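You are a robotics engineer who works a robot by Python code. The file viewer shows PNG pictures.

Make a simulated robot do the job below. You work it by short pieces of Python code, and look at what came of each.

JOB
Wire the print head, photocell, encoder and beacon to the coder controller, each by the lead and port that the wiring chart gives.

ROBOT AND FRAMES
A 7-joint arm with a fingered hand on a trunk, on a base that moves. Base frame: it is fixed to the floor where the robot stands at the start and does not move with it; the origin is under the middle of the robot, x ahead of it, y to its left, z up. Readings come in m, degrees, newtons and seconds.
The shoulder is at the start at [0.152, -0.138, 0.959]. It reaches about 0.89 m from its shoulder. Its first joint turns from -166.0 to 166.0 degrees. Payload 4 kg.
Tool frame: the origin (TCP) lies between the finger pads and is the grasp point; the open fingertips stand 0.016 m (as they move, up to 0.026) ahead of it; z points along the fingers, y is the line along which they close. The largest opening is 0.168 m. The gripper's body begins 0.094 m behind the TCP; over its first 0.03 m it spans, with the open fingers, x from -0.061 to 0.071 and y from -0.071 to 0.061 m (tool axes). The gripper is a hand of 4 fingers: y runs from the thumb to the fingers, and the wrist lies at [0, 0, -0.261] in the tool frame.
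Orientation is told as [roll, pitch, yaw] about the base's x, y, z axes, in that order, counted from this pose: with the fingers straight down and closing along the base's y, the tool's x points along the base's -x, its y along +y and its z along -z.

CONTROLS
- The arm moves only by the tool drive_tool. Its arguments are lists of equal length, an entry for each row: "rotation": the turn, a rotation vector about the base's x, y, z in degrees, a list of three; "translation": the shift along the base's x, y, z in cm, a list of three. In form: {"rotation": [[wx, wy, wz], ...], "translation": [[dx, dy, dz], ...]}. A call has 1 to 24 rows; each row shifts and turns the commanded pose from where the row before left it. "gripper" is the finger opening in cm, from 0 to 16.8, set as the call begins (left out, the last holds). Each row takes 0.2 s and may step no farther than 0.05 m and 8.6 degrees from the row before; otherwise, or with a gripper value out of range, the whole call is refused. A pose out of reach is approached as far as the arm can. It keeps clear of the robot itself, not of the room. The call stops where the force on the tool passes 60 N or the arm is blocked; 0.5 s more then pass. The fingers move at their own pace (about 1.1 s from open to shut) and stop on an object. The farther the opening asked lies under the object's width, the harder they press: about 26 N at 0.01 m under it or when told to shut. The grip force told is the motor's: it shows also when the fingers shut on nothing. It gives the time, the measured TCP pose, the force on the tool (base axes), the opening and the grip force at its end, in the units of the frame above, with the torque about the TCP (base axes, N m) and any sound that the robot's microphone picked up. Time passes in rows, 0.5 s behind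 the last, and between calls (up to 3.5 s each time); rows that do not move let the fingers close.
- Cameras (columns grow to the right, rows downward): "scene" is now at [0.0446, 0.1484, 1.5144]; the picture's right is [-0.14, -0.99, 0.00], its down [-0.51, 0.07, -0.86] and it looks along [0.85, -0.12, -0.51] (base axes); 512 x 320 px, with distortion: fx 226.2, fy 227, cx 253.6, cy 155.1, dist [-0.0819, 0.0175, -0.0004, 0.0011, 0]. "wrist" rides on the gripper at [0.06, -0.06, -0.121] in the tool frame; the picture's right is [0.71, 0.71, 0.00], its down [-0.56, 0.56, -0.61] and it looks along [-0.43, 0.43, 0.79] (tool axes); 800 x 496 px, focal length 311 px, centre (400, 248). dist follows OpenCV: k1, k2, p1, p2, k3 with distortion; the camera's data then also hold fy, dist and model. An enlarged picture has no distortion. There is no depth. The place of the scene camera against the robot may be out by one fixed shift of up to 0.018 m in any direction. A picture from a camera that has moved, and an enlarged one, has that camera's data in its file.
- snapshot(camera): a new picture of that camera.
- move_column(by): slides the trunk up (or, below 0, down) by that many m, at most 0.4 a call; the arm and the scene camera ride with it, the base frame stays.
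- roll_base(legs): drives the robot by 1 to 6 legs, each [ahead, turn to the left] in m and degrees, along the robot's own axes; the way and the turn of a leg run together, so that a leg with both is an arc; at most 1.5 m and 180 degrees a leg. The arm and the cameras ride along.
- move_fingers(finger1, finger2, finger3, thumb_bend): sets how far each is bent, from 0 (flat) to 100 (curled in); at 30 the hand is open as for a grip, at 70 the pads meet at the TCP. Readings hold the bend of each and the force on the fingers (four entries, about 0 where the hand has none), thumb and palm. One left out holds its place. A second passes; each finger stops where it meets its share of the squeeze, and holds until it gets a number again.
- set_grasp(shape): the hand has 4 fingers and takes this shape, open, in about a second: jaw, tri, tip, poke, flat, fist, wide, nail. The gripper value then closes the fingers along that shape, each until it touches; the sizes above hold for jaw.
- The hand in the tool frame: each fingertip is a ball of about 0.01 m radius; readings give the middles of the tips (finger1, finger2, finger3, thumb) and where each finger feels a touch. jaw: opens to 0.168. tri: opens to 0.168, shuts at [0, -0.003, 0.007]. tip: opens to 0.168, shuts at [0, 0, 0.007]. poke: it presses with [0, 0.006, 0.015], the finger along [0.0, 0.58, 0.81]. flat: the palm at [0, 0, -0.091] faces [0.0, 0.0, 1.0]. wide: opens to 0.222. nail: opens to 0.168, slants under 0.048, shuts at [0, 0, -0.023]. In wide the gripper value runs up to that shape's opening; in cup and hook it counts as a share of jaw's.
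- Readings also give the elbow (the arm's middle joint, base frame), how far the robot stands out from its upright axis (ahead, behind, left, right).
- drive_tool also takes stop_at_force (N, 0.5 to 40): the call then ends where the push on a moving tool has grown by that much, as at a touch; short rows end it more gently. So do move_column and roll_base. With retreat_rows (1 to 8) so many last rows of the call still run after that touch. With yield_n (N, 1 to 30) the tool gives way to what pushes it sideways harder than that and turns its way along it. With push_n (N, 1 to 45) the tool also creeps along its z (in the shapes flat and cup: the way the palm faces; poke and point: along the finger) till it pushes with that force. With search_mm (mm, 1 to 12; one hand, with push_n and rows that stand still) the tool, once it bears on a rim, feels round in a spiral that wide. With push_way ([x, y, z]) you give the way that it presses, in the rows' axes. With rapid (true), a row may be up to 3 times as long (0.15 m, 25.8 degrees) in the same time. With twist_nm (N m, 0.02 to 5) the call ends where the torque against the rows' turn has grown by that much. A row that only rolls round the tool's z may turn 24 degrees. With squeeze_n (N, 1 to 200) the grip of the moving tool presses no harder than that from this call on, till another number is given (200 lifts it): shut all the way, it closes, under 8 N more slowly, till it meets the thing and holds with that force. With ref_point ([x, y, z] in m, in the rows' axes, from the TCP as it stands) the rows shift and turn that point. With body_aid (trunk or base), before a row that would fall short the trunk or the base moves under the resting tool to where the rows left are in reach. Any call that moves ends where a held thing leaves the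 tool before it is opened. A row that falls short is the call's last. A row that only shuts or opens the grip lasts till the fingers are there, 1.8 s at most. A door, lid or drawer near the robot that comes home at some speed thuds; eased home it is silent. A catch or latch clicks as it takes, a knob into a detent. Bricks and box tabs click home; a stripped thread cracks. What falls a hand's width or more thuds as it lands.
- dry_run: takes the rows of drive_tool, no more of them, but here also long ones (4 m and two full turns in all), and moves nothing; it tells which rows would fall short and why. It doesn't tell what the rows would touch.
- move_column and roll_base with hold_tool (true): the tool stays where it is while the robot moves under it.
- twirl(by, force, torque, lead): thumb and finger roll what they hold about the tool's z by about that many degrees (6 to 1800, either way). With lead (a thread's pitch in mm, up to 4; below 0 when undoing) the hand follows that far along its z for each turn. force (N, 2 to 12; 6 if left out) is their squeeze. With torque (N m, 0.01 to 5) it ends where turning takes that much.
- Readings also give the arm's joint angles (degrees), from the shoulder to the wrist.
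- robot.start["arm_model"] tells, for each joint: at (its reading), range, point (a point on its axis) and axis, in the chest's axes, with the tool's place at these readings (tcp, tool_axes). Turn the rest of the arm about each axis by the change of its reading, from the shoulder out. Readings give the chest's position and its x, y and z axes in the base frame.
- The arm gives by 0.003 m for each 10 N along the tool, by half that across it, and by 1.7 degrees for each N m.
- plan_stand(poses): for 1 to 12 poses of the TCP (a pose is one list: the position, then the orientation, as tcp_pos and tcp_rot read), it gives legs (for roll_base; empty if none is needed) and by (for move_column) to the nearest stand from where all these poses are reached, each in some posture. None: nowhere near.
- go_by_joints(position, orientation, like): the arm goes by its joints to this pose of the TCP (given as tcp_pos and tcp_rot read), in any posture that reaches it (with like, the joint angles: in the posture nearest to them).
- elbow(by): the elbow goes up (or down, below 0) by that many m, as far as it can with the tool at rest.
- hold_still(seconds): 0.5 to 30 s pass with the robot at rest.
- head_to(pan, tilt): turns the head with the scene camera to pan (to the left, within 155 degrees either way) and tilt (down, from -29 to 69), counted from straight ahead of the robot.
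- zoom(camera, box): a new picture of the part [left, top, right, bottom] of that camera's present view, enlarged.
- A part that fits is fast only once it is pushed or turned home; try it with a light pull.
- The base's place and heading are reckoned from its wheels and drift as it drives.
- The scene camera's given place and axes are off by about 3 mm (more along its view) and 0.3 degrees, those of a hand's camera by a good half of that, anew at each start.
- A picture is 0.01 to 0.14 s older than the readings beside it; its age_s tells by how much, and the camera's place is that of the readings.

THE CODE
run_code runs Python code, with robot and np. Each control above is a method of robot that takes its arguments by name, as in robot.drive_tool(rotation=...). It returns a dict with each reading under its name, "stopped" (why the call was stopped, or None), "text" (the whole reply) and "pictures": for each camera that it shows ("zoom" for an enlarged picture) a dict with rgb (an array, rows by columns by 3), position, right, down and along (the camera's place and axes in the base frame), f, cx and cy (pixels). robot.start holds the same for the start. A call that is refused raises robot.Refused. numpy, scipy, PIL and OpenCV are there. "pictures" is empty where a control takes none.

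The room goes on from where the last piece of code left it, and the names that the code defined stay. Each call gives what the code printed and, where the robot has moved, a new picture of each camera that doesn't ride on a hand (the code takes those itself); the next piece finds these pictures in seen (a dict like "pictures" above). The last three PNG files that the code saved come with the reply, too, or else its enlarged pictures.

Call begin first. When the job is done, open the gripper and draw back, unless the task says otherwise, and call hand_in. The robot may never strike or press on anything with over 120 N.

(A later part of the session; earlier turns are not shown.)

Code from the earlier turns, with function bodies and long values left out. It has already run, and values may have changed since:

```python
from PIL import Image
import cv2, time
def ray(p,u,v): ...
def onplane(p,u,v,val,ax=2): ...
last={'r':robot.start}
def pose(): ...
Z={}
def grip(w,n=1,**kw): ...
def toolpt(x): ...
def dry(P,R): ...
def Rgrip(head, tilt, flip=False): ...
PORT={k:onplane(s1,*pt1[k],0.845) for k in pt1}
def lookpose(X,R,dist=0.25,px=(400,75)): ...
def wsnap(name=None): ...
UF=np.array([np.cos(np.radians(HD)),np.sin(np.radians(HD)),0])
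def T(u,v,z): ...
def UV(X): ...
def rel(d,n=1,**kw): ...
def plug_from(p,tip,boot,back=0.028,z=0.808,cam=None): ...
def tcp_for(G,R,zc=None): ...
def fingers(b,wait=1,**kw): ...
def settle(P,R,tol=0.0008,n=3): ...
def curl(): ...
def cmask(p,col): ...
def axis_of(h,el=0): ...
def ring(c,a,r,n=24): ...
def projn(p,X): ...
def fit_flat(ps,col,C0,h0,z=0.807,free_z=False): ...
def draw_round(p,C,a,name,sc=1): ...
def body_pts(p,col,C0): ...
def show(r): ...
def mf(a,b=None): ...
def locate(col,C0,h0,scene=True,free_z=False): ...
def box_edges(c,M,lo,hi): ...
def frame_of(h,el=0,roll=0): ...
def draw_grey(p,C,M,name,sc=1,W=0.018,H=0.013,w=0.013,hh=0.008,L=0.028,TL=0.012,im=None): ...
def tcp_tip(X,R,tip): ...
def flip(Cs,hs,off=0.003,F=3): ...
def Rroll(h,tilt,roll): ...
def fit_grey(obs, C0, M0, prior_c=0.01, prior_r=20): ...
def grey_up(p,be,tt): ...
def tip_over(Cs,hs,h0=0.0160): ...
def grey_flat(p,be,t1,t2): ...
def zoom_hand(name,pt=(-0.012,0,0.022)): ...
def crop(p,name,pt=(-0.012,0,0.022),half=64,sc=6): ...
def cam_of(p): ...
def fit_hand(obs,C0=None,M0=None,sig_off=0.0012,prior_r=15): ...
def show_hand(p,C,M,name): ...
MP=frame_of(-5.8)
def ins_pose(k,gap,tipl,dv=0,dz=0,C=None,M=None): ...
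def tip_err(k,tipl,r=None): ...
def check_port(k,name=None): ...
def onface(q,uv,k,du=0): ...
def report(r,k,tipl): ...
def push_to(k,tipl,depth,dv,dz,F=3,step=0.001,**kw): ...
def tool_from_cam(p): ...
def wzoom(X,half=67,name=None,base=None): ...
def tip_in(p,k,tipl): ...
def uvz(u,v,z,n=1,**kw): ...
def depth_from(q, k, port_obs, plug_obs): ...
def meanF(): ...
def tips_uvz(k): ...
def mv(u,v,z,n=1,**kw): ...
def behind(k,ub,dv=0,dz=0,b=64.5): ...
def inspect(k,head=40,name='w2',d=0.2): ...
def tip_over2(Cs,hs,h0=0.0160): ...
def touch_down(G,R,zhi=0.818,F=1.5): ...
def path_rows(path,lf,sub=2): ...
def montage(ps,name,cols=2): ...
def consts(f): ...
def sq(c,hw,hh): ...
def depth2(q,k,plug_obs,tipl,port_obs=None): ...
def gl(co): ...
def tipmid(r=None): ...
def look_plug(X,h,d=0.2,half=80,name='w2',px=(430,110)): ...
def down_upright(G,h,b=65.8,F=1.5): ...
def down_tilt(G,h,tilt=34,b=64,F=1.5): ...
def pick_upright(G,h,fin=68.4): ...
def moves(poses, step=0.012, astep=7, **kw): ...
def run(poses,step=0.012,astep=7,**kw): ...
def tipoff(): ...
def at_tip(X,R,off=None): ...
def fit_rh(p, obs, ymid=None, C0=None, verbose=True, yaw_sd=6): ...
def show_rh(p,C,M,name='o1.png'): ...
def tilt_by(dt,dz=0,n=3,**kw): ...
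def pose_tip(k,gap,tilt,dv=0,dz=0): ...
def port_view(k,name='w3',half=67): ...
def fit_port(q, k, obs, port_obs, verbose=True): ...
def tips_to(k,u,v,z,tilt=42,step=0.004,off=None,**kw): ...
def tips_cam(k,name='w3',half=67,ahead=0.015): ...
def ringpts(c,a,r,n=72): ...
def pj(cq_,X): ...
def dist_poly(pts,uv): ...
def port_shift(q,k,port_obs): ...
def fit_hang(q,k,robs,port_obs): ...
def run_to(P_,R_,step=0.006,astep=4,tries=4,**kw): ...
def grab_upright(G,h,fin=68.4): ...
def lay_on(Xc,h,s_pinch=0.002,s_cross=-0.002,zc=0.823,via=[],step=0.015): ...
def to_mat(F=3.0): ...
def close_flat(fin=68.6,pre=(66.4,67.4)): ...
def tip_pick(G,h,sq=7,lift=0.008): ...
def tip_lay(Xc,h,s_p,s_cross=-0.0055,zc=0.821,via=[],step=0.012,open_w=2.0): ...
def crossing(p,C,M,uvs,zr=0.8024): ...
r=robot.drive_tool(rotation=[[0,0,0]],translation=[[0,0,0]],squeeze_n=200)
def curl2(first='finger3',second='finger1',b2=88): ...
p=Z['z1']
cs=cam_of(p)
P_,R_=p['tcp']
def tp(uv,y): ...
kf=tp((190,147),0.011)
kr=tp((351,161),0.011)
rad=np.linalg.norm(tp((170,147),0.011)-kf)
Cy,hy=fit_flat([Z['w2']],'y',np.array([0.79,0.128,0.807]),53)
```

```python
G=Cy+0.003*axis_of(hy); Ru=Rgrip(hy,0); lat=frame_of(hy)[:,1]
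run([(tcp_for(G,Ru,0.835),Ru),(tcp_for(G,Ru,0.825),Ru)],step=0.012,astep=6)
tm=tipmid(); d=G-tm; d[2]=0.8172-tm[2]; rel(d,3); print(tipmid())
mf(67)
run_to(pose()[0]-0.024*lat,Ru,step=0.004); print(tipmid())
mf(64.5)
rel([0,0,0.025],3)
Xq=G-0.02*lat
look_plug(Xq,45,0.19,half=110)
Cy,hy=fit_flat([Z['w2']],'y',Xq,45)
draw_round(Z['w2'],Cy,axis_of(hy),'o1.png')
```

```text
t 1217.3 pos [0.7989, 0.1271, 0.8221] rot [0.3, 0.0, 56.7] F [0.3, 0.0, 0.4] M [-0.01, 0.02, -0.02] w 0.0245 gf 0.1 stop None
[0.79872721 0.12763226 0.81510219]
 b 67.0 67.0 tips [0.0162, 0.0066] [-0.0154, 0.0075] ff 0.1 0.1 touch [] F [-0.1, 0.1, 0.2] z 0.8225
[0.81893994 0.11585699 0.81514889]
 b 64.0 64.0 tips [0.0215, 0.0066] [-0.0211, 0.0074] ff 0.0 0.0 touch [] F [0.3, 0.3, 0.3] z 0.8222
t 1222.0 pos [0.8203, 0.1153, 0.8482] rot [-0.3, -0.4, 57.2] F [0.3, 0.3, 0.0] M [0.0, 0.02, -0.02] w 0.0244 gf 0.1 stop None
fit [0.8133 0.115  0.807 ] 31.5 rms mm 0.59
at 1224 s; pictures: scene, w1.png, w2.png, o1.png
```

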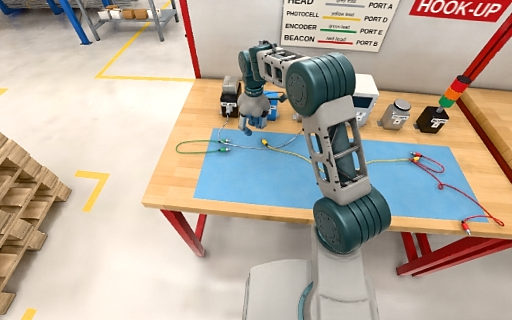

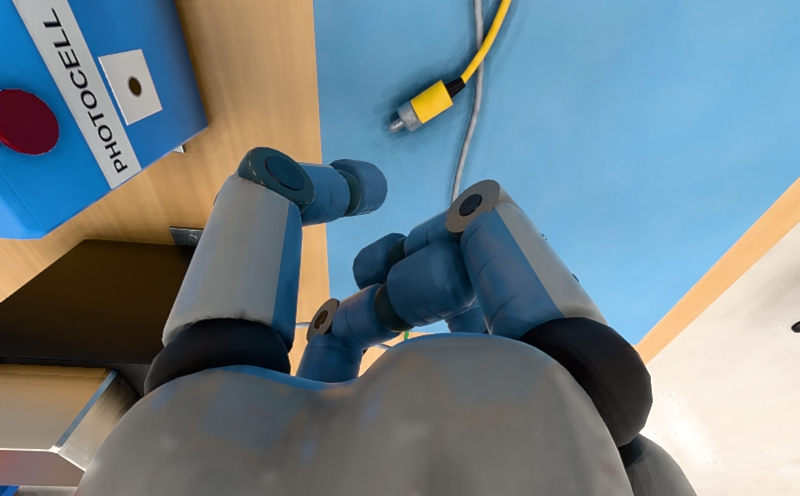

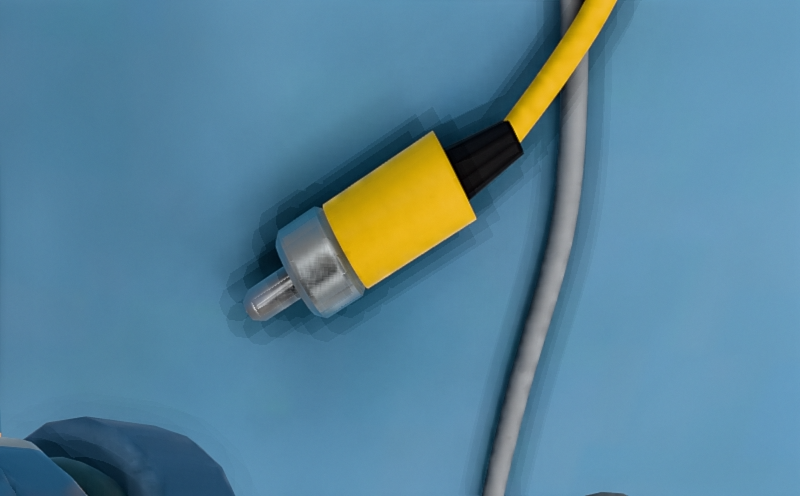

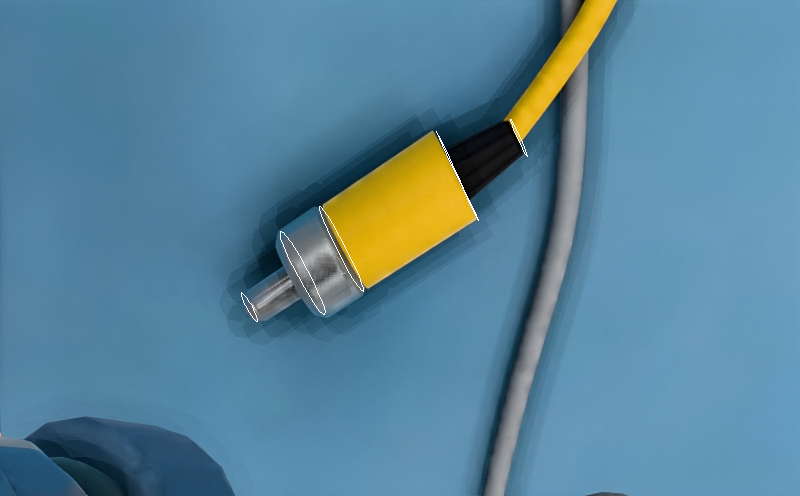

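```python
cw=cam_of(Z['w2']); pr=[onplane(cw,*uv,0.8024) for uv in [(545,295),(520,385),(500,465)]]
RAILP=(pr[0]+pr[1])/2; dd=pr[1]-pr[0]; RAILD=np.degrees(np.arctan2(dd[1],dd[0])); print(RAILP,RAILD)
def flat_pick(G,h,b0=65.5,fin=68.4,lift=0.02):
    Ru=Rgrip(h,0)
    if abs(last['r']['bend'][1]-b0)>0.9 or abs(last['r']['bend'][3]-b0)>0.9: mf(b0)
    run([(tcp_for(G,Ru,0.835),Ru),(tcp_for(G,Ru,0.825),Ru)],step=0.012,astep=6)
    tm=tipmid(); d=G-tm; d[2]=0.8165-tm[2]; rel(d,3)
    mf(66.4)
    rel([0,0,-0.009],8,stop_at_force=2.5)
    if tipmid()[2]>0.8118: rel([0,0,-0.004],4,stop_at_force=2.5)
    tm=tipmid(); print('tips',tm.round(4),'err',(frame_of(h).T@(tm-G))[:2].round(4)*1000)
    mf(67.4); mf(fin)
    rel([0,0,0.005],2); show(last['r'])
    ff=last['r']['finger forces']; return min(ff[1],ff[4])>1.5
def over_rail(Xr,h,ahead=0.001,zhi=0.831,via=[],step=0.012):
    a=axis_of(h); Xg=np.array(Xr)+ahead*a; Ru=Rgrip(h,0); off=tipoff(); P_,R_=pose(); tm=tipmid()
    run([(P_+np.array([0,0,zhi-tm[2]]),R_)]+[(at_tip([X[0],X[1],zhi],Rgrip(hh,0),off),Rgrip(hh,0)) for X,hh in via]+[(at_tip([Xg[0],Xg[1],zhi],Ru,off),Ru),(at_tip([Xg[0],Xg[1],0.8195],Ru,off),Ru)],step=step,astep=8); show(last['r'])
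    print('tips',tipmid().round(4),'aim',Xg.round(4))
G=Cy-0.003*axis_of(hy)
ok=flat_pick(G,hy)
if ok: over_rail(RAILP,RAILD-38)
wsnap('w1'); wzoom(toolpt((0,0,0.01)),80,'w2')
```

```text
[0.78891459 0.13604133 0.8024    ] 82.19832343546433
 b 65.0 65.0 tips [0.0198, 0.0063] [-0.0203, 0.0074] ff 0.1 0.1 touch [] F [0.0, -0.6, 0.1] z 0.8677
t 1227.1 pos [0.8097, 0.1146, 0.8244] rot [0.0, 0.1, 31.7] F [0.5, -0.5, 0.0] M [0.0, -0.01, 0.0] w 0.0234 gf 0.0 stop None
 b 66.0 66.0 tips [0.0181, 0.0068] [-0.0183, 0.0069] ff 0.0 0.1 touch [] F [0.0, 0.1, -0.8] z 0.8241
t 1230.1 pos [0.8091, 0.1153, 0.8172] rot [0.1, 0.0, 31.7] F [0.5, -0.3, 0.9] M [0.01, -0.02, 0.02] w 0.0222 gf 0.3 stop stopped in row 8: the force on the tool changed by as much as was asked; the commanded pose now lies on the row's line, as far along as the tool got
tips [0.8093 0.1157 0.8106] err [-0.   2.7]
 b 65.0 68.0 tips [0.0187, 0.0069] [-0.0129, 0.0071] ff 0.0 1.1 touch [[-0.0007, -0.0125, 0.0168]] F [1.2, -0.4, 1.3] z 0.8175
 b 66.0 68.0 tips [0.017, 0.0069] [-0.0106, 0.0048] ff 4.5 2.4 touch [[0.0, 0.0139, 0.0146], [0.0, -0.0025, 0.0086]] F [1.2, -1.2, 1.9] z 0.8177
t 1233.8 pos [0.8098, 0.116, 0.821] rot [0.1, 0.1, 31.7] F [-0.2, -0.7, -0.7] M [0.01, 0.02, 0.04] w 0.0177 gf 1.4 stop stopped in row 2: the held thing left the tool; the commanded pose is now the measured one
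 b 66.0 67.0 tips [0.0171, 0.009] [-0.0109, 0.0042] ff 1.0 1.0 touch [[0.0004, 0.0085, 0.0097], [-0.0003, -0.003, 0.0078]] F [-0.2, -0.7, -0.7] z 0.821
at 1234 s; pictures: scene, w1.png, w2.png
```

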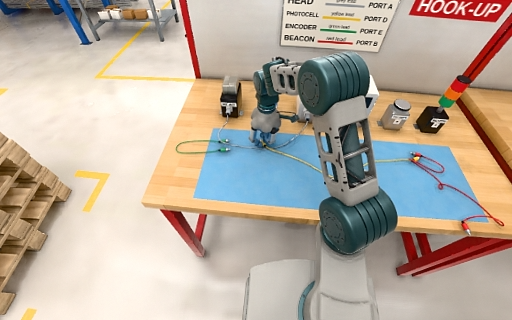

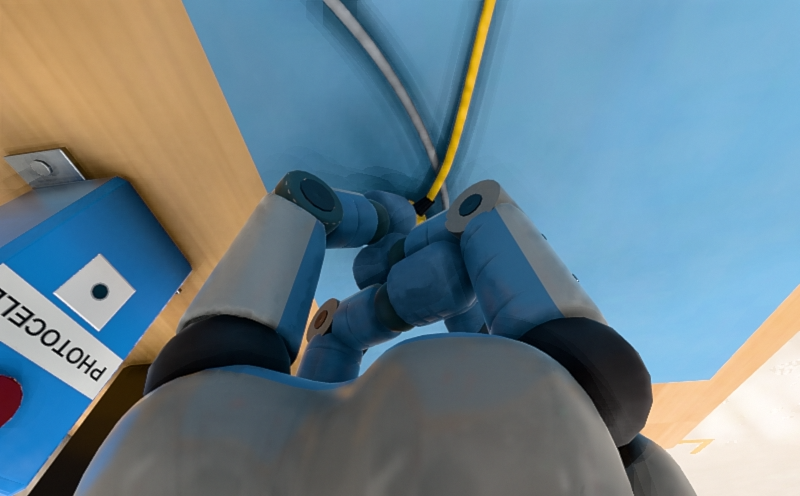

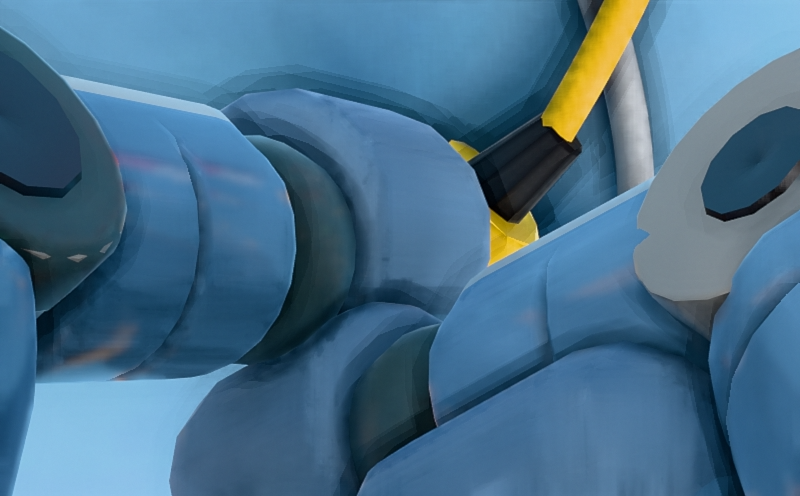

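```python
rel([0,0,-0.002],1)
mf(64)
rel([0,0,0.04],3)
last['r']=robot.move_fingers(finger2=50,thumb_bend=50)
last['r']=robot.move_fingers(finger2=50,thumb_bend=50)
for i in range(5):
    last['r']=robot.move_fingers(finger1=0)
    print(last['r']['bend'],last['r']['fingertips'][0])
    if last['r']['bend'][0]<2: break
for b in (5,10,15):
    last['r']=robot.move_fingers(finger1=b); print(last['r']['bend'],last['r']['fingertips'][0])
last['r']=robot.move_fingers(finger1=0)
mf(64.5); mf(64.5)
look_plug(Cy,hy,0.19,half=110)
Cy,hy=fit_flat([Z['w2']],'y',Cy,hy)
draw_round(Z['w2'],Cy,axis_of(hy),'o1.png')
```

```text
t 1235.0 pos [0.8093, 0.1167, 0.8215] rot [0.2, 0.1, 31.7] F [0.7, -0.4, -0.5] M [-0.02, 0.02, 0.01] w 0.0171 gf 0.4 stop stopped in row 1: the held thing left the tool; the commanded pose is now the measured one
 b 64.0 64.0 tips [0.0232, 0.007] [-0.0236, 0.0066] ff 0.0 0.1 touch [] F [-0.4, 0.5, -0.3] z 0.8215
t 1237.5 pos [0.8093, 0.1172, 0.8613] rot [0.1, 0.1, 31.7] F [-0.5, 0.0, -0.4] M [-0.01, 0.0, 0.02] w 0.0252 gf 0.1 stop None
[66.0, 50.0, 100.0, 50.0] [0.0197, 0.0, 0.0034]
[39.0, 50.0, 100.0, 50.0] [0.0727, -0.0004, 0.0088]
[11.0, 50.0, 100.0, 50.0] [0.1174, -0.0001, -0.0091]
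[0.0, 50.0, 100.0, 50.0] [0.1264, 0.0, -0.0148]
[5.0, 50.0, 100.0, 50.0] [0.1239, 0.0005, -0.0125]
[10.0, 50.0, 100.0, 50.0] [0.1179, 0.0005, -0.0083]
[15.0, 50.0, 100.0, 50.0] [0.1125, -0.001, -0.0034]
 b 62.0 64.0 tips [0.0261, 0.0069] [-0.0222, 0.0073] ff 0.0 0.1 touch [] F [0.2, 0.5, 0.2] z 0.8614
 b 64.0 64.0 tips [0.0223, 0.0065] [-0.0222, 0.0073] ff 0.1 0.0 touch [] F [0.1, 0.4, 1.0] z 0.8614
fit [0.8113 0.1173 0.807 ] 25.9 rms mm 0.53
at 1252 s; pictures: scene, w1.png, w2.png, o1.png
```

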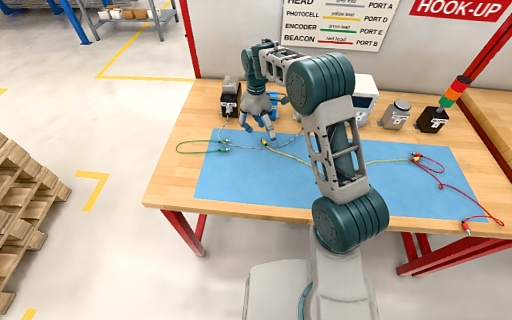

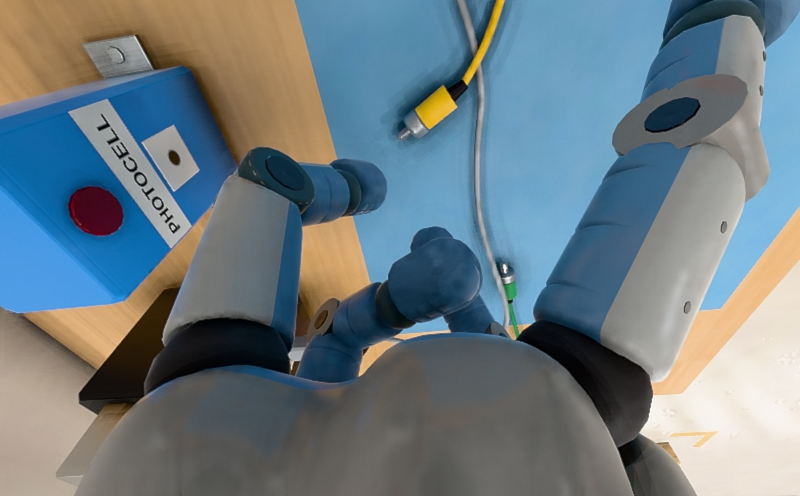

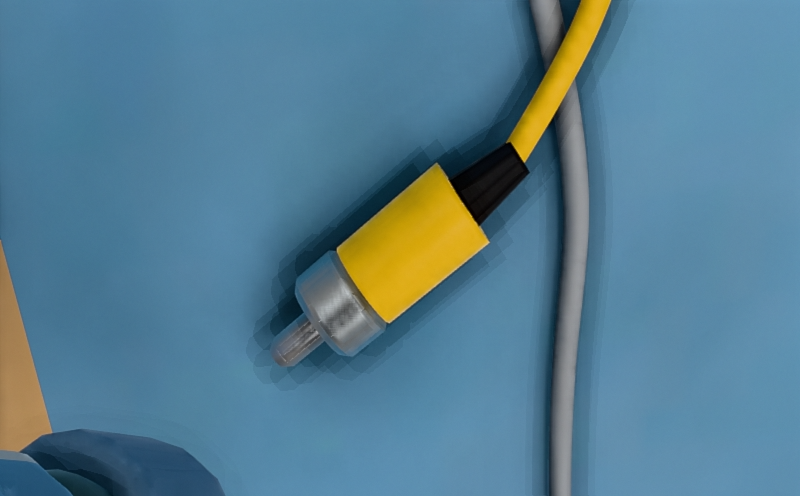

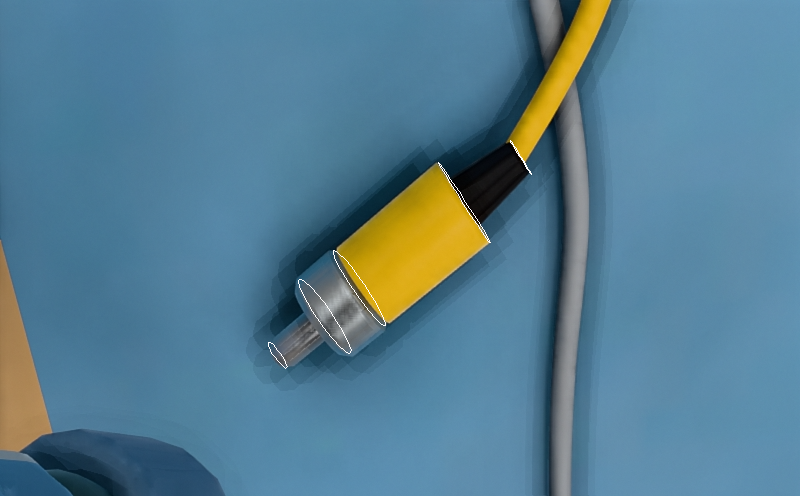

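```python
cw=cam_of(Z['w2']); pr=[onplane(cw,*uv,0.8024) for uv in [(572,290),(565,380),(561,470)]]
RAILP=(pr[0]+pr[1])/2; dd=pr[1]-pr[0]; RAILD=np.degrees(np.arctan2(dd[1],dd[0])); print(RAILP,RAILD)
def flat_pick(G,h,b0=65.5,fin=68.5,need=0.8):
    Ru=Rgrip(h,0)
    if abs(last['r']['bend'][1]-b0)>0.9 or abs(last['r']['bend'][3]-b0)>0.9: mf(b0)
    run([(tcp_for(G,Ru,0.835),Ru),(tcp_for(G,Ru,0.825),Ru)],step=0.012,astep=6)
    tm=tipmid(); d=G-tm; d[2]=0.8165-tm[2]; rel(d,3)
    mf(66.4)
    rel([0,0,-0.009],8,stop_at_force=2.5)
    if tipmid()[2]>0.8118: rel([0,0,-0.004],4,stop_at_force=2.5)
    tm=tipmid(); print('tips',tm.round(4),'err',(frame_of(h).T@(tm-G))[:2].round(4)*1000)
    mf(67.4); mf(fin)
    rel([0,0,0.005],2); show(last['r'])
    ff=last['r']['finger forces']; return min(ff[1],ff[4])>need
G=Cy-0.004*axis_of(hy)
ok=flat_pick(G,hy)
if ok: over_rail(RAILP,RAILD-38)
wsnap('w1'); wzoom(toolpt((0,0,0.01)),80,'w2')
```

```text
[0.78747917 0.13860633 0.8024    ] 81.44121898310742
 b 65.0 65.0 tips [0.0197, 0.0068] [-0.0195, 0.0072] ff 0.1 0.0 touch [] F [0.1, 0.2, 0.0] z 0.8697
t 1255.3 pos [0.8086, 0.1149, 0.8232] rot [0.0, 0.1, 25.9] F [-0.6, 0.1, -0.2] M [-0.02, -0.02, -0.01] w 0.1122 gf 0.1 stop None
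 b 66.0 66.0 tips [0.0187, 0.007] [-0.0186, 0.0083] ff 0.1 0.0 touch [] F [-0.2, -0.2, -0.3] z 0.8235
t 1258.3 pos [0.8102, 0.115, 0.8175] rot [0.0, 0.1, 25.9] F [0.1, 0.1, 0.4] M [0.02, -0.01, 0.02] w 0.1123 gf 0.5 stop stopped in row 8: the force on the tool changed by as much as was asked; the commanded pose now lies on the row's line, as far along as the tool got
tips [0.8102 0.115  0.8099] err [ 2.  -1.5]
 b 66.0 67.0 tips [0.0193, 0.0074] [-0.0146, 0.0059] ff 0.6 0.2 touch [[0.0007, 0.019, 0.0181]] F [0.6, 0.0, 0.7] z 0.8175
 b 67.0 67.0 tips [0.0151, 0.0066] [-0.0134, 0.0041] ff 5.0 2.9 touch [[0.0001, 0.0114, 0.0135], [-0.0002, -0.0065, 0.0077]] F [-0.4, 0.3, 2.3] z 0.818
t 1262.0 pos [0.8098, 0.1148, 0.8228] rot [-0.1, 0.1, 25.9] F [-0.3, 0.4, 1.7] M [-0.01, 0.0, 0.0] w 0.112 gf 1.0 stop None
 b 69.0 70.0 tips [0.0118, 0.0055] [-0.014, 0.0083] ff 0.5 1.0 touch [[-0.0003, 0.0049, 0.0108], [-0.0002, -0.0068, 0.0128]] F [-0.3, 0.4, 1.7] z 0.8228
at 1262 s; pictures: scene, w1.png, w2.png
```

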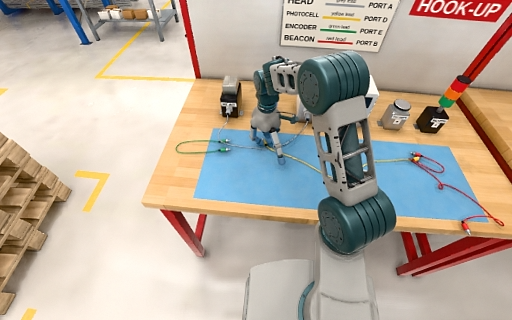

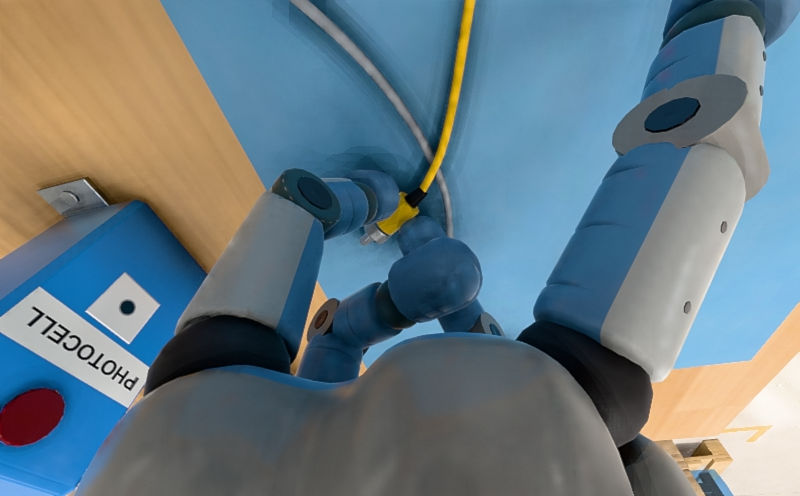

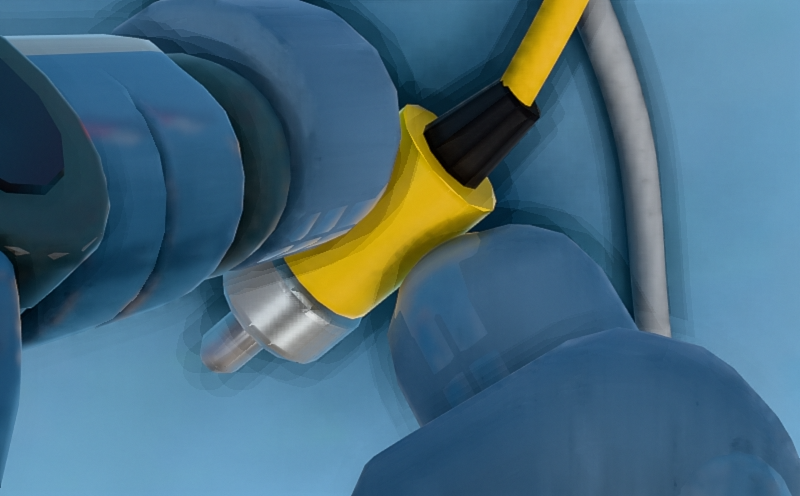

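```python
mf(65.5)
rel([0,0,0.04],3)
mf(66.4)
print(last['r']['t'],last['r']['fingertips'])
for i in range(3):
    r=robot.drive_tool(rotation=[[0,0,0]]*2,translation=[[0,0,0]]*2,gripper=0.8,squeeze_n=5); last['r']=r
    print(r['t'],r['shape'],r['bend'],r['fingertips'])
    if r['bend'][2]<90: break
r=robot.move_fingers(finger3=100,finger1=0); last['r']=r; print(r['t'],r['shape'],r['bend'],r['fingertips'])
```

```text
b 65.0 64.0 tips [0.0197, 0.0059] [-0.0217, 0.0052] ff 0.0 0.1 touch [] F [-0.5, -0.5, 0.3] z 0.8225
t 1264.3 pos [0.8081, 0.1163, 0.8615] rot [-0.1, 0.1, 25.9] F [-0.1, -0.7, 0.2] M [0.02, -0.01, -0.02] w 0.1124 gf 0.0 stop None
 b 66.0 66.0 tips [0.0182, 0.0049] [-0.0179, 0.0069] ff 0.0 0.1 touch [] F [-0.1, -0.2, 0.1] z 0.8616
1265.2 [[0.1237, 0.0003, -0.0139], [-0.0003, 0.0182, 0.0049], [0.0228, -0.0002, -0.0516], [-0.0002, -0.0179, 0.0069]]
1266.3 tip [9.0, 71.0, 11.0, 68.0] [[0.119, 0.0003, -0.0077], [-0.0001, 0.0097, 0.0045], [-0.1168, -0.0001, -0.006], [0.0002, -0.0099, 0.0048]]
1267.6 fingers [2.0, 68.0, 17.0, 68.0] [[0.1258, 0.0, -0.0141], [-0.0003, 0.0137, 0.0067], [-0.1101, -0.0001, -0.0024], [0.0004, -0.0127, 0.0061]]
at 1268 s; pictures: scene
```

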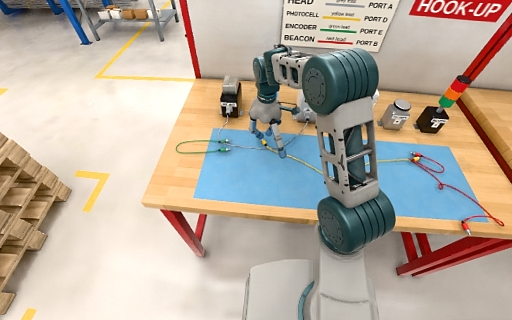

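```python
last['r']=robot.move_fingers(finger3=0)
last['r']=robot.drive_tool(rotation=[[0,0,0]],translation=[[0,0,0]],squeeze_n=200)
def curl_front():
    last['r']=robot.move_fingers(finger2=50,thumb_bend=50,finger1=0,finger3=40)
    for i in range(8):
        last['r']=robot.move_fingers(finger3=100)
        if last['r']['bend'][2]>=99: break
    print(last['r']['bend'],last['r']['fingertips'])
run([(T(-0.19,0.28,0.88),Rgrip(26,0))],step=0.02)
curl_front()
mf(68.5); mf(68.5)
look_plug(Cy,hy,0.19,half=110)
Cy,hy=fit_flat([Z['w2']],'y',Cy,hy)
draw_round(Z['w2'],Cy,axis_of(hy),'o1.png')
```

```text
[0.0, 50.0, 100.0, 50.0] [[0.126, -0.0004, -0.0155], [-0.0004, 0.051, 0.0073], [0.0238, 0.0007, -0.0508], [0.0002, -0.0512, 0.0077]]
 b 60.0 68.0 tips [0.0293, 0.0103] [-0.0143, 0.0072] ff 0.1 0.0 touch [] F [-0.3, -0.8, 0.1] z 0.8801
 b 68.0 68.0 tips [0.0146, 0.0064] [-0.0143, 0.0072] ff 0.0 0.0 touch [] F [0.2, -0.3, 0.5] z 0.8801
fit [0.8112 0.118  0.807 ] 25.7 rms mm 0.52
at 1281 s; pictures: scene, w1.png, w2.png, o1.png
```

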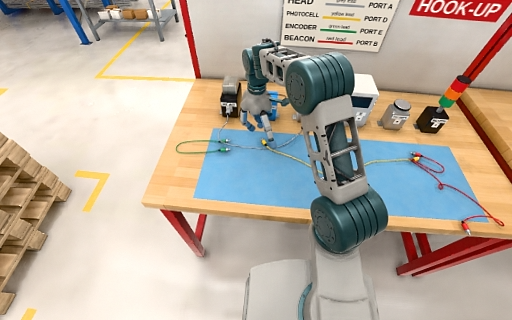

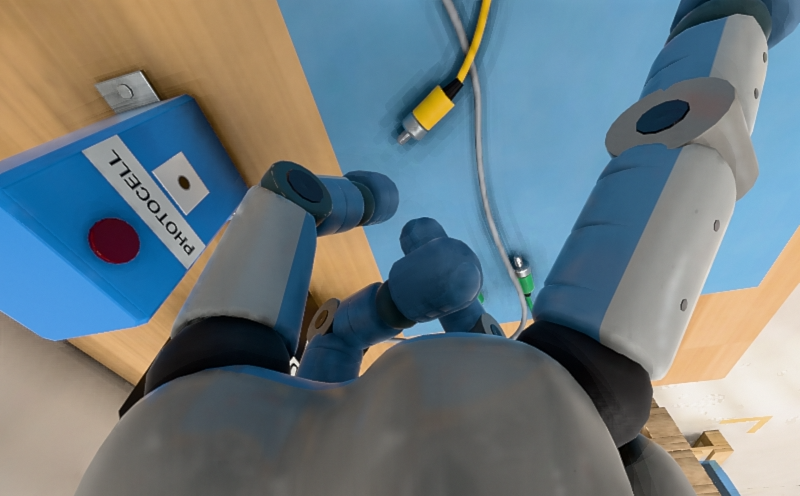

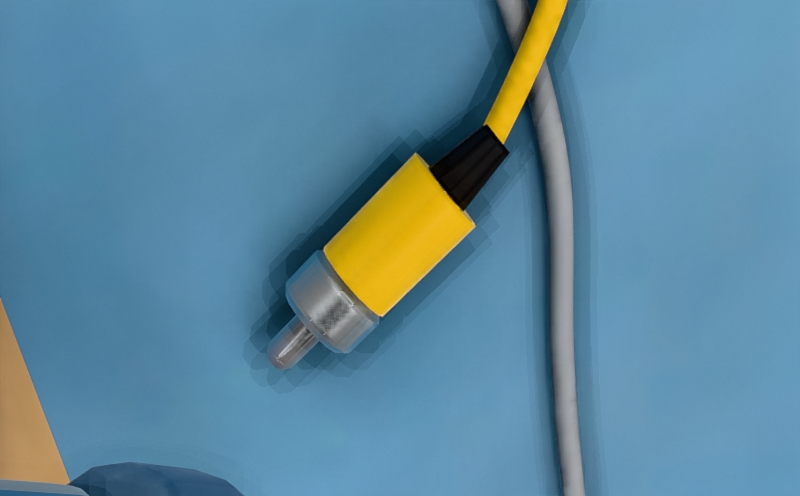

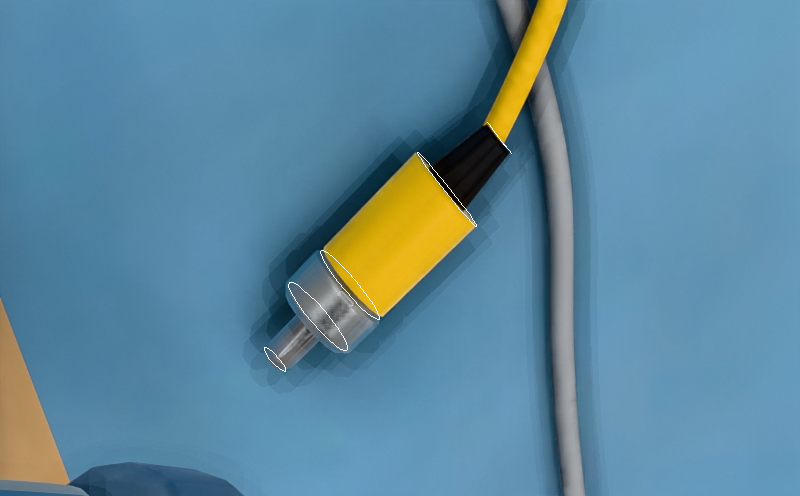

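```python
def press_pick(G,h,F=6):
    Ru=Rgrip(h,0); off=tipoff()
    run([(at_tip([G[0],G[1],0.84],Ru,off),Ru),(at_tip([G[0],G[1],0.828],Ru,off),Ru)],step=0.012,astep=6)
    wsnap('w1'); wzoom(G,67,'w3'); P_,R_=Z['w3']['tcp']; tm=P_+R_@off
    d=G-tm; d[2]=0.818-tm[2]; rel(d,3)
    rel([0,0,-0.010],8,stop_at_force=F); show(last['r'])
    tm=tipmid(); print('tips',tm.round(4),'err',(frame_of(h).T@(tm-G))[:2].round(4)*1000)
    rel([0,0,0.006],2); show(last['r']); print(tipmid())
    ff=last['r']['finger forces']; return min(ff[1],ff[4])>0.8
G=Cy-0.004*axis_of(hy)
ok=press_pick(G,hy)
if ok: over_rail(RAILP,RAILD-38)
wsnap('w1'); wzoom(toolpt((0,0,0.01)),80,'w2')
```

```text
t 1283.7 pos [0.8055, 0.1165, 0.8232] rot [0.0, -0.1, 25.9] F [0.8, 0.3, 0.0] M [0.05, -0.01, 0.01] w 0.1141 gf 0.0 stop None
t 1286.0 pos [0.804, 0.1168, 0.8196] rot [-0.1, -0.1, 26.0] F [-0.2, 0.6, 0.4] M [-0.03, 0.0, 0.01] w 0.1141 gf 1.4 stop stopped in row 8: the force on the tool changed by as much as was asked; the commanded pose now lies on the row's line, as far along as the tool got
 b 68.0 66.0 tips [0.0146, 0.0064] [-0.0148, 0.0055] ff 1.3 0.8 touch [[-0.0004, 0.0064, 0.01], [0.0002, -0.0067, 0.009]] F [-0.2, 0.6, 0.4] z 0.8196
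tips [0.8039 0.1166 0.8136] err [-3.2  2. ]
t 1287.2 pos [0.8041, 0.1169, 0.8249] rot [-0.1, -0.2, 25.8] F [0.7, 0.0, 0.6] M [0.02, 0.02, -0.06] w 0.1142 gf 0.2 stop stopped in row 2: the held thing left the tool; the commanded pose is now the measured one
 b 68.0 68.0 tips [0.0146, 0.0064] [-0.0138, 0.0062] ff 0.1 0.0 touch [] F [0.7, 0.0, 0.6] z 0.8249
[0.80363538 0.11710747 0.81859813]
at 1289 s; pictures: scene, w3.png, w1.png, w2.png
```

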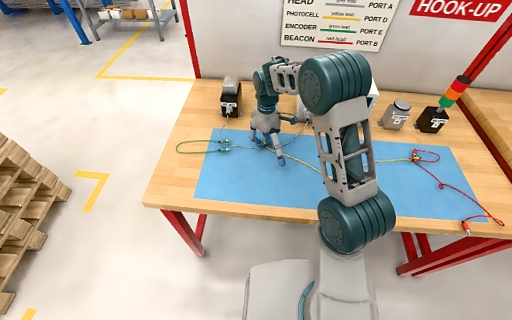

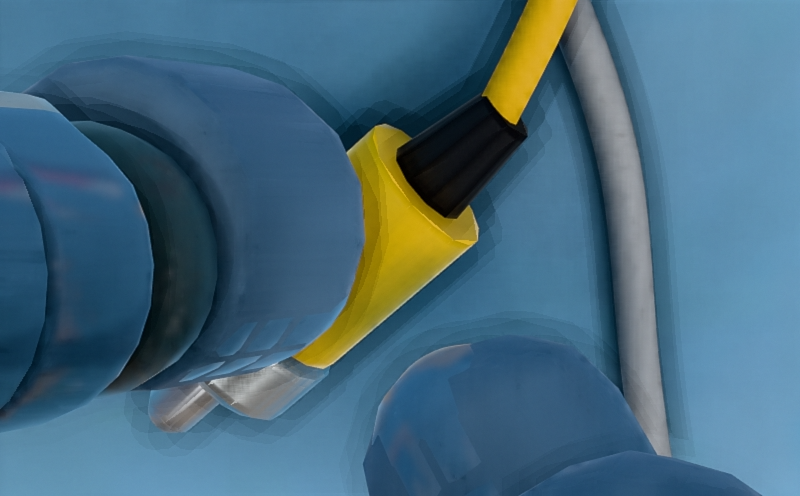

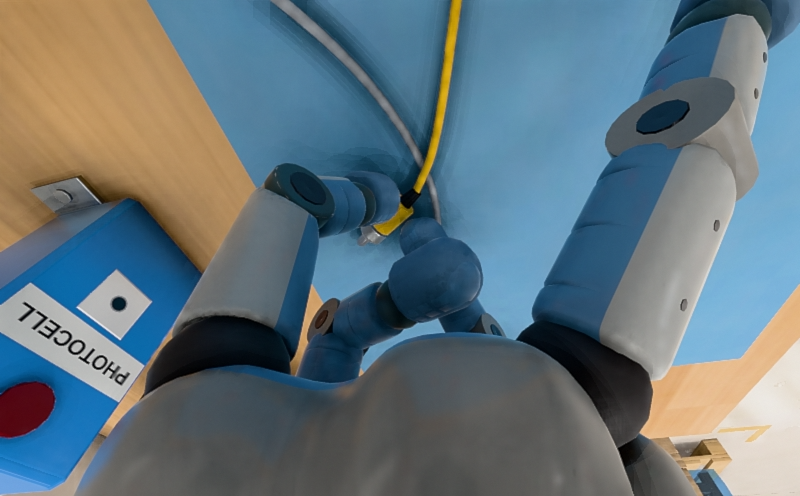

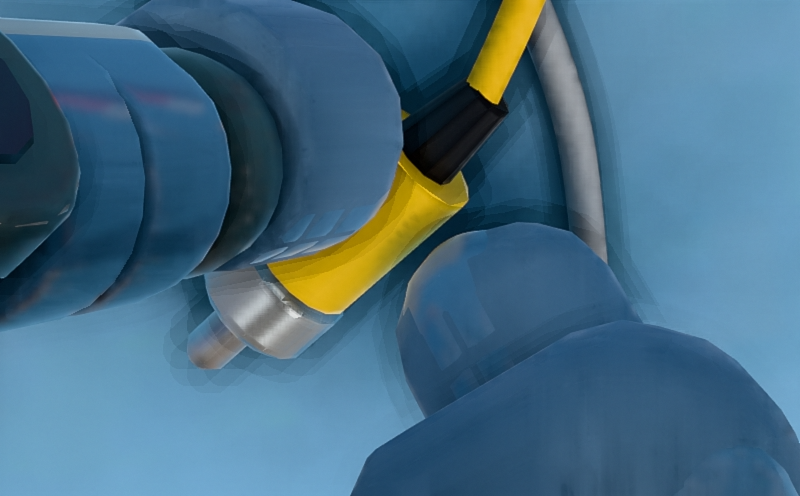

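```python
Cy,hy=plug_from(Z['w2'],(200,362),(488,95),back=0.027,z=0.807)
def press_pick(G,h,zcmd=0.8090,approach=True):
    Ru=Rgrip(h,0); off=tipoff()
    if approach: run([(at_tip([G[0],G[1],0.84],Ru,off),Ru),(at_tip([G[0],G[1],0.826],Ru,off),Ru)],step=0.012,astep=6)
    else: run([(at_tip([G[0],G[1],0.822],Ru,off),Ru)],step=0.006,astep=6)
    tm=tipmid(); d=G-tm; d[2]=0.819-tm[2]; rel(d,2)
    tm=tipmid(); d=(G-tm)*0.5; d[2]=zcmd-tm[2]; rel(d,5); show(last['r'])
    tm=tipmid()
    if tm[2]>0.8115 and last['r']['force'][2]<9: rel([0,0,-0.0015],1); show(last['r']); tm=tipmid()
    print('tips',tm.round(4),'err',(frame_of(h).T@(tm-G))[:2].round(4)*1000)
    rel([0,0,0.008],2); show(last['r']); print(tipmid())
    ff=last['r']['finger forces']; return min(ff[1],ff[4])>0.8
G=Cy-0.000*axis_of(hy)
ok=press_pick(G,hy,approach=False)
if ok: over_rail(RAILP,RAILD-38)
wsnap('w1'); wzoom(toolpt((0,0,0.01)),80,'w2')
```

```text
len 0.0476 grip [0.8098 0.1201 0.807 ] uv [-0.132  0.268  0.807] head 28.1
t 1290.2 pos [0.81, 0.1229, 0.8237] rot [-0.1, -0.2, 28.2] F [-0.3, 0.6, 0.1] M [-0.01, 0.0, 0.0] w 0.1142 gf 0.1 stop None
t 1291.8 pos [0.8085, 0.12, 0.8179] rot [0.0, -0.2, 28.2] F [-0.8, 0.5, 6.7] M [0.01, 0.0, 0.01] w 0.1143 gf 4.4 stop None
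 b 68.0 69.0 tips [0.015, 0.0077] [-0.0144, 0.0084] ff 5.6 3.3 touch [[0.0013, 0.0096, 0.0129], [0.0008, -0.0079, 0.0111]] F [-0.8, 0.5, 6.7] z 0.8179
tips [0.8086 0.1204 0.8099] err [-0.9  0.8]
t 1292.7 pos [0.8093, 0.1205, 0.8237] rot [-0.1, -0.2, 28.2] F [-0.6, -0.6, -0.3] M [0.01, -0.02, -0.02] w 0.1139 gf 0.1 stop None
 b 68.0 67.0 tips [0.0129, 0.0056] [-0.0144, 0.0057] ff 0.1 0.0 touch [] F [-0.6, -0.6, -0.3] z 0.8237
[0.8099849  0.12000504 0.81805257]
at 1293 s; pictures: scene, w1.png, w2.png
```

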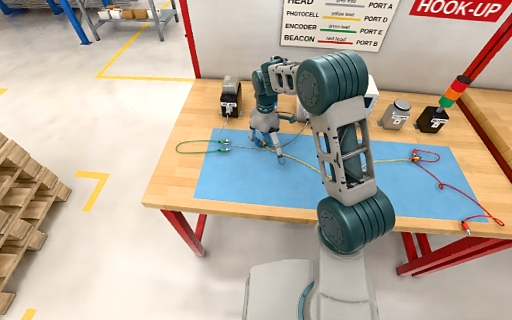

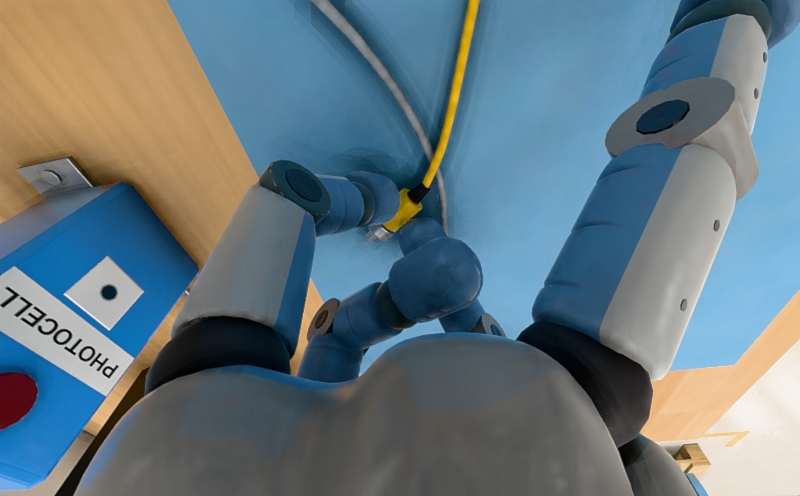

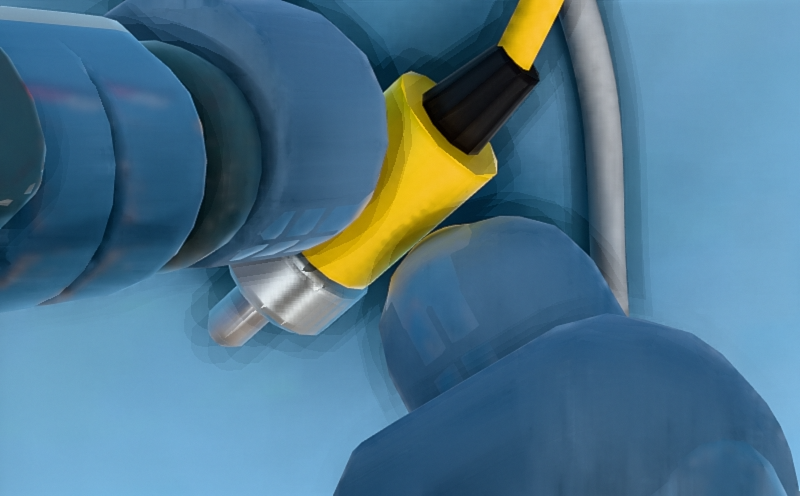

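```python
rel([0,0,0.006],1)
mf(69)
G=Cy-0.001*axis_of(hy)
ok=press_pick(G,hy,zcmd=0.808,approach=False)
if ok: over_rail(RAILP,RAILD-38)
wsnap('w1'); wzoom(toolpt((0,0,0.01)),80,'w2')
```

```text
t 1293.4 pos [0.809, 0.1193, 0.8301] rot [-0.1, -0.2, 28.2] F [0.2, 0.2, -0.8] M [-0.01, -0.03, 0.02] w 0.1142 gf 0.1 stop None
 b 69.0 69.0 tips [0.0108, 0.007] [-0.0117, 0.0064] ff 0.0 0.1 touch [] F [-0.1, -0.1, 0.7] z 0.83
t 1295.5 pos [0.8093, 0.1194, 0.8258] rot [0.2, 0.2, 28.1] F [0.5, -0.6, -0.7] M [-0.02, 0.02, 0.0] w 0.1141 gf 0.1 stop None
t 1297.0 pos [0.8109, 0.1211, 0.8201] rot [-0.1, 0.0, 28.1] F [1.4, -2.4, 9.1] M [-0.09, -0.02, -0.01] w 0.1139 gf 4.7 stop None
 b 67.0 70.0 tips [0.0144, 0.0075] [-0.0129, 0.0082] ff 2.8 6.8 touch [[-0.0007, 0.0075, 0.0105], [0.0, -0.0085, 0.0135]] F [1.4, -2.4, 9.1] z 0.8201
tips [0.8109 0.1219 0.8122] err [2.8 1.1]
t 1298.1 pos [0.809, 0.121, 0.8252] rot [0.3, 0.2, 28.1] F [-0.3, 0.7, 1.7] M [0.03, -0.01, 0.01] w 0.1132 gf 0.9 stop None
 b 70.0 69.0 tips [0.0089, 0.0056] [-0.0088, 0.0052] ff 1.4 1.0 touch [[0.0007, 0.004, 0.0123], [-0.0011, -0.0041, 0.0116]] F [-0.3, 0.7, 1.7] z 0.8252
[0.80828491 0.12070691 0.81980299]
STOP stopped in row 2: the held thing left the tool; the commanded pose is now the me
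 b 68.0 69.0 tips [0.014, 0.008] [-0.0117, 0.0069] ff 0.2 0.1 touch [] F [0.2, 0.0, -0.3] z 0.8244
tips [0.8084 0.1226 0.817 ] aim [0.7882 0.1393 0.8024]
at 1299 s; pictures: scene, w1.png, w2.png
```

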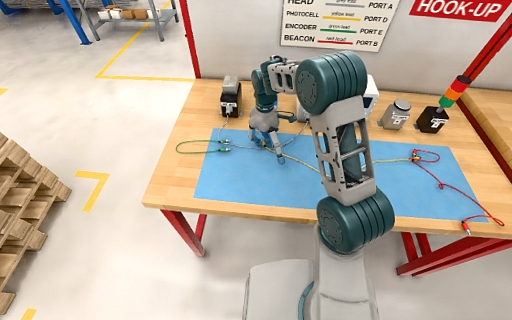

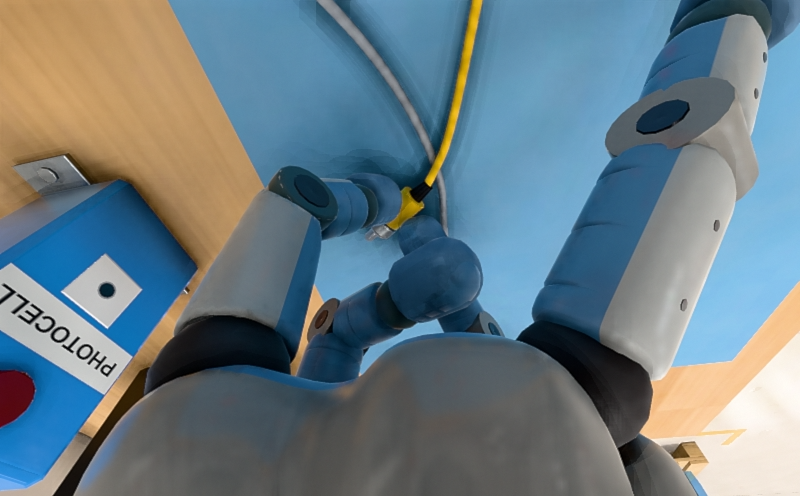

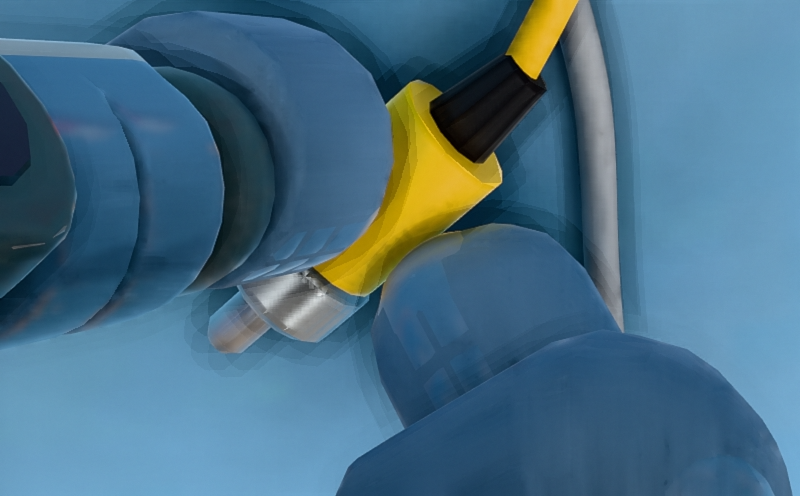

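```python
mf(65)
rel([0,0,0.04],3)
run([(T(-0.19,0.28,0.89),Rgrip(26,0))],step=0.02)
last['r']=robot.move_fingers(finger2=50,thumb_bend=50)
last['r']=robot.set_grasp(shape='tip')
grip(2.6,3)
print(last['r']['fingertips'])
for k in 'PDEBNK':
    Rt=Rgrip(-5.8,58)
    print(k,dry(tcp_for(PORT[k]-0.025*UF,Rt,0.85),Rt))
```

```text
b 65.0 65.0 tips [0.0203, 0.0065] [-0.0197, 0.0059] ff 0.0 0.1 touch [] F [0.0, 0.0, 1.4] z 0.8243
t 1301.2 pos [0.8098, 0.1205, 0.8653] rot [0.3, 0.2, 28.1] F [-0.4, -0.2, 0.1] M [0.01, 0.01, -0.01] w 0.1146 gf 0.0 stop None
[[0.1242, 0.0002, -0.0125], [-0.0002, 0.0223, 0.0063], [-0.1239, 0.0, -0.0134], [0.0006, -0.0221, 0.006]]
P every row is in reach
D every row is in reach
E every row is in reach
B every row is in reach
N every row is in reach
K every row is in reach
at 1308 s; pictures: scene
```

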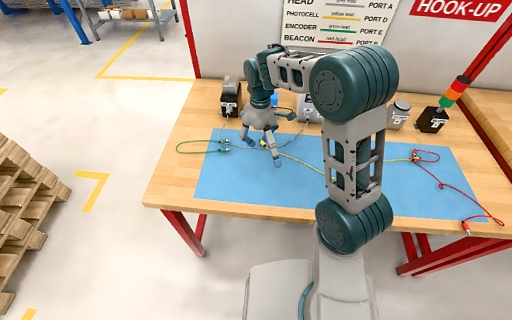

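```python
Rl=Rgrip(26,0); Pl=lookpose(Cy,Rl,0.2,(400,100)); print(UV(Pl), UV(Pl+Rl@np.array([-0.134,0,-0.012])))
run([(Pl,Rl)],step=0.015); robot.hold_still(seconds=0.5)
wsnap('w1'); wzoom(Cy,110,'w2')
Cy,hy=fit_flat([Z['w2']],'y',Cy,hy)
draw_round(Z['w2'],Cy,axis_of(hy),'o1.png')
cw=cam_of(Z['w1'])
im=np.ascontiguousarray(Z['w1']['rgb']).astype(np.uint8).copy()
for z_ in (0.035,0.045,0.055):
    pts=pj(cw,np.array([PORT['P']+MP@np.array([0.001,v_,z_]) for v_ in(-0.027,0.027)]))
    cv2.polylines(im,[pts.astype(np.int32)],False,(255,255,0))
for v_ in (-0.027,0.027):
    pts=pj(cw,np.array([PORT['P']+MP@np.array([0.001,v_,z_]) for z_ in(-0.05,0.045)]))
    cv2.polylines(im,[pts.astype(np.int32)],False,(255,0,0))
Image.fromarray(im).save('o2.png')
```

```text
[-0.12252571  0.30882984  0.88129432] [-0.00851702  0.37924305  0.89329432]
fit [0.8085 0.1226 0.807 ] 28.4 rms mm 0.61
at 1310 s; pictures: scene, w2.png, o1.png, o2.png
```

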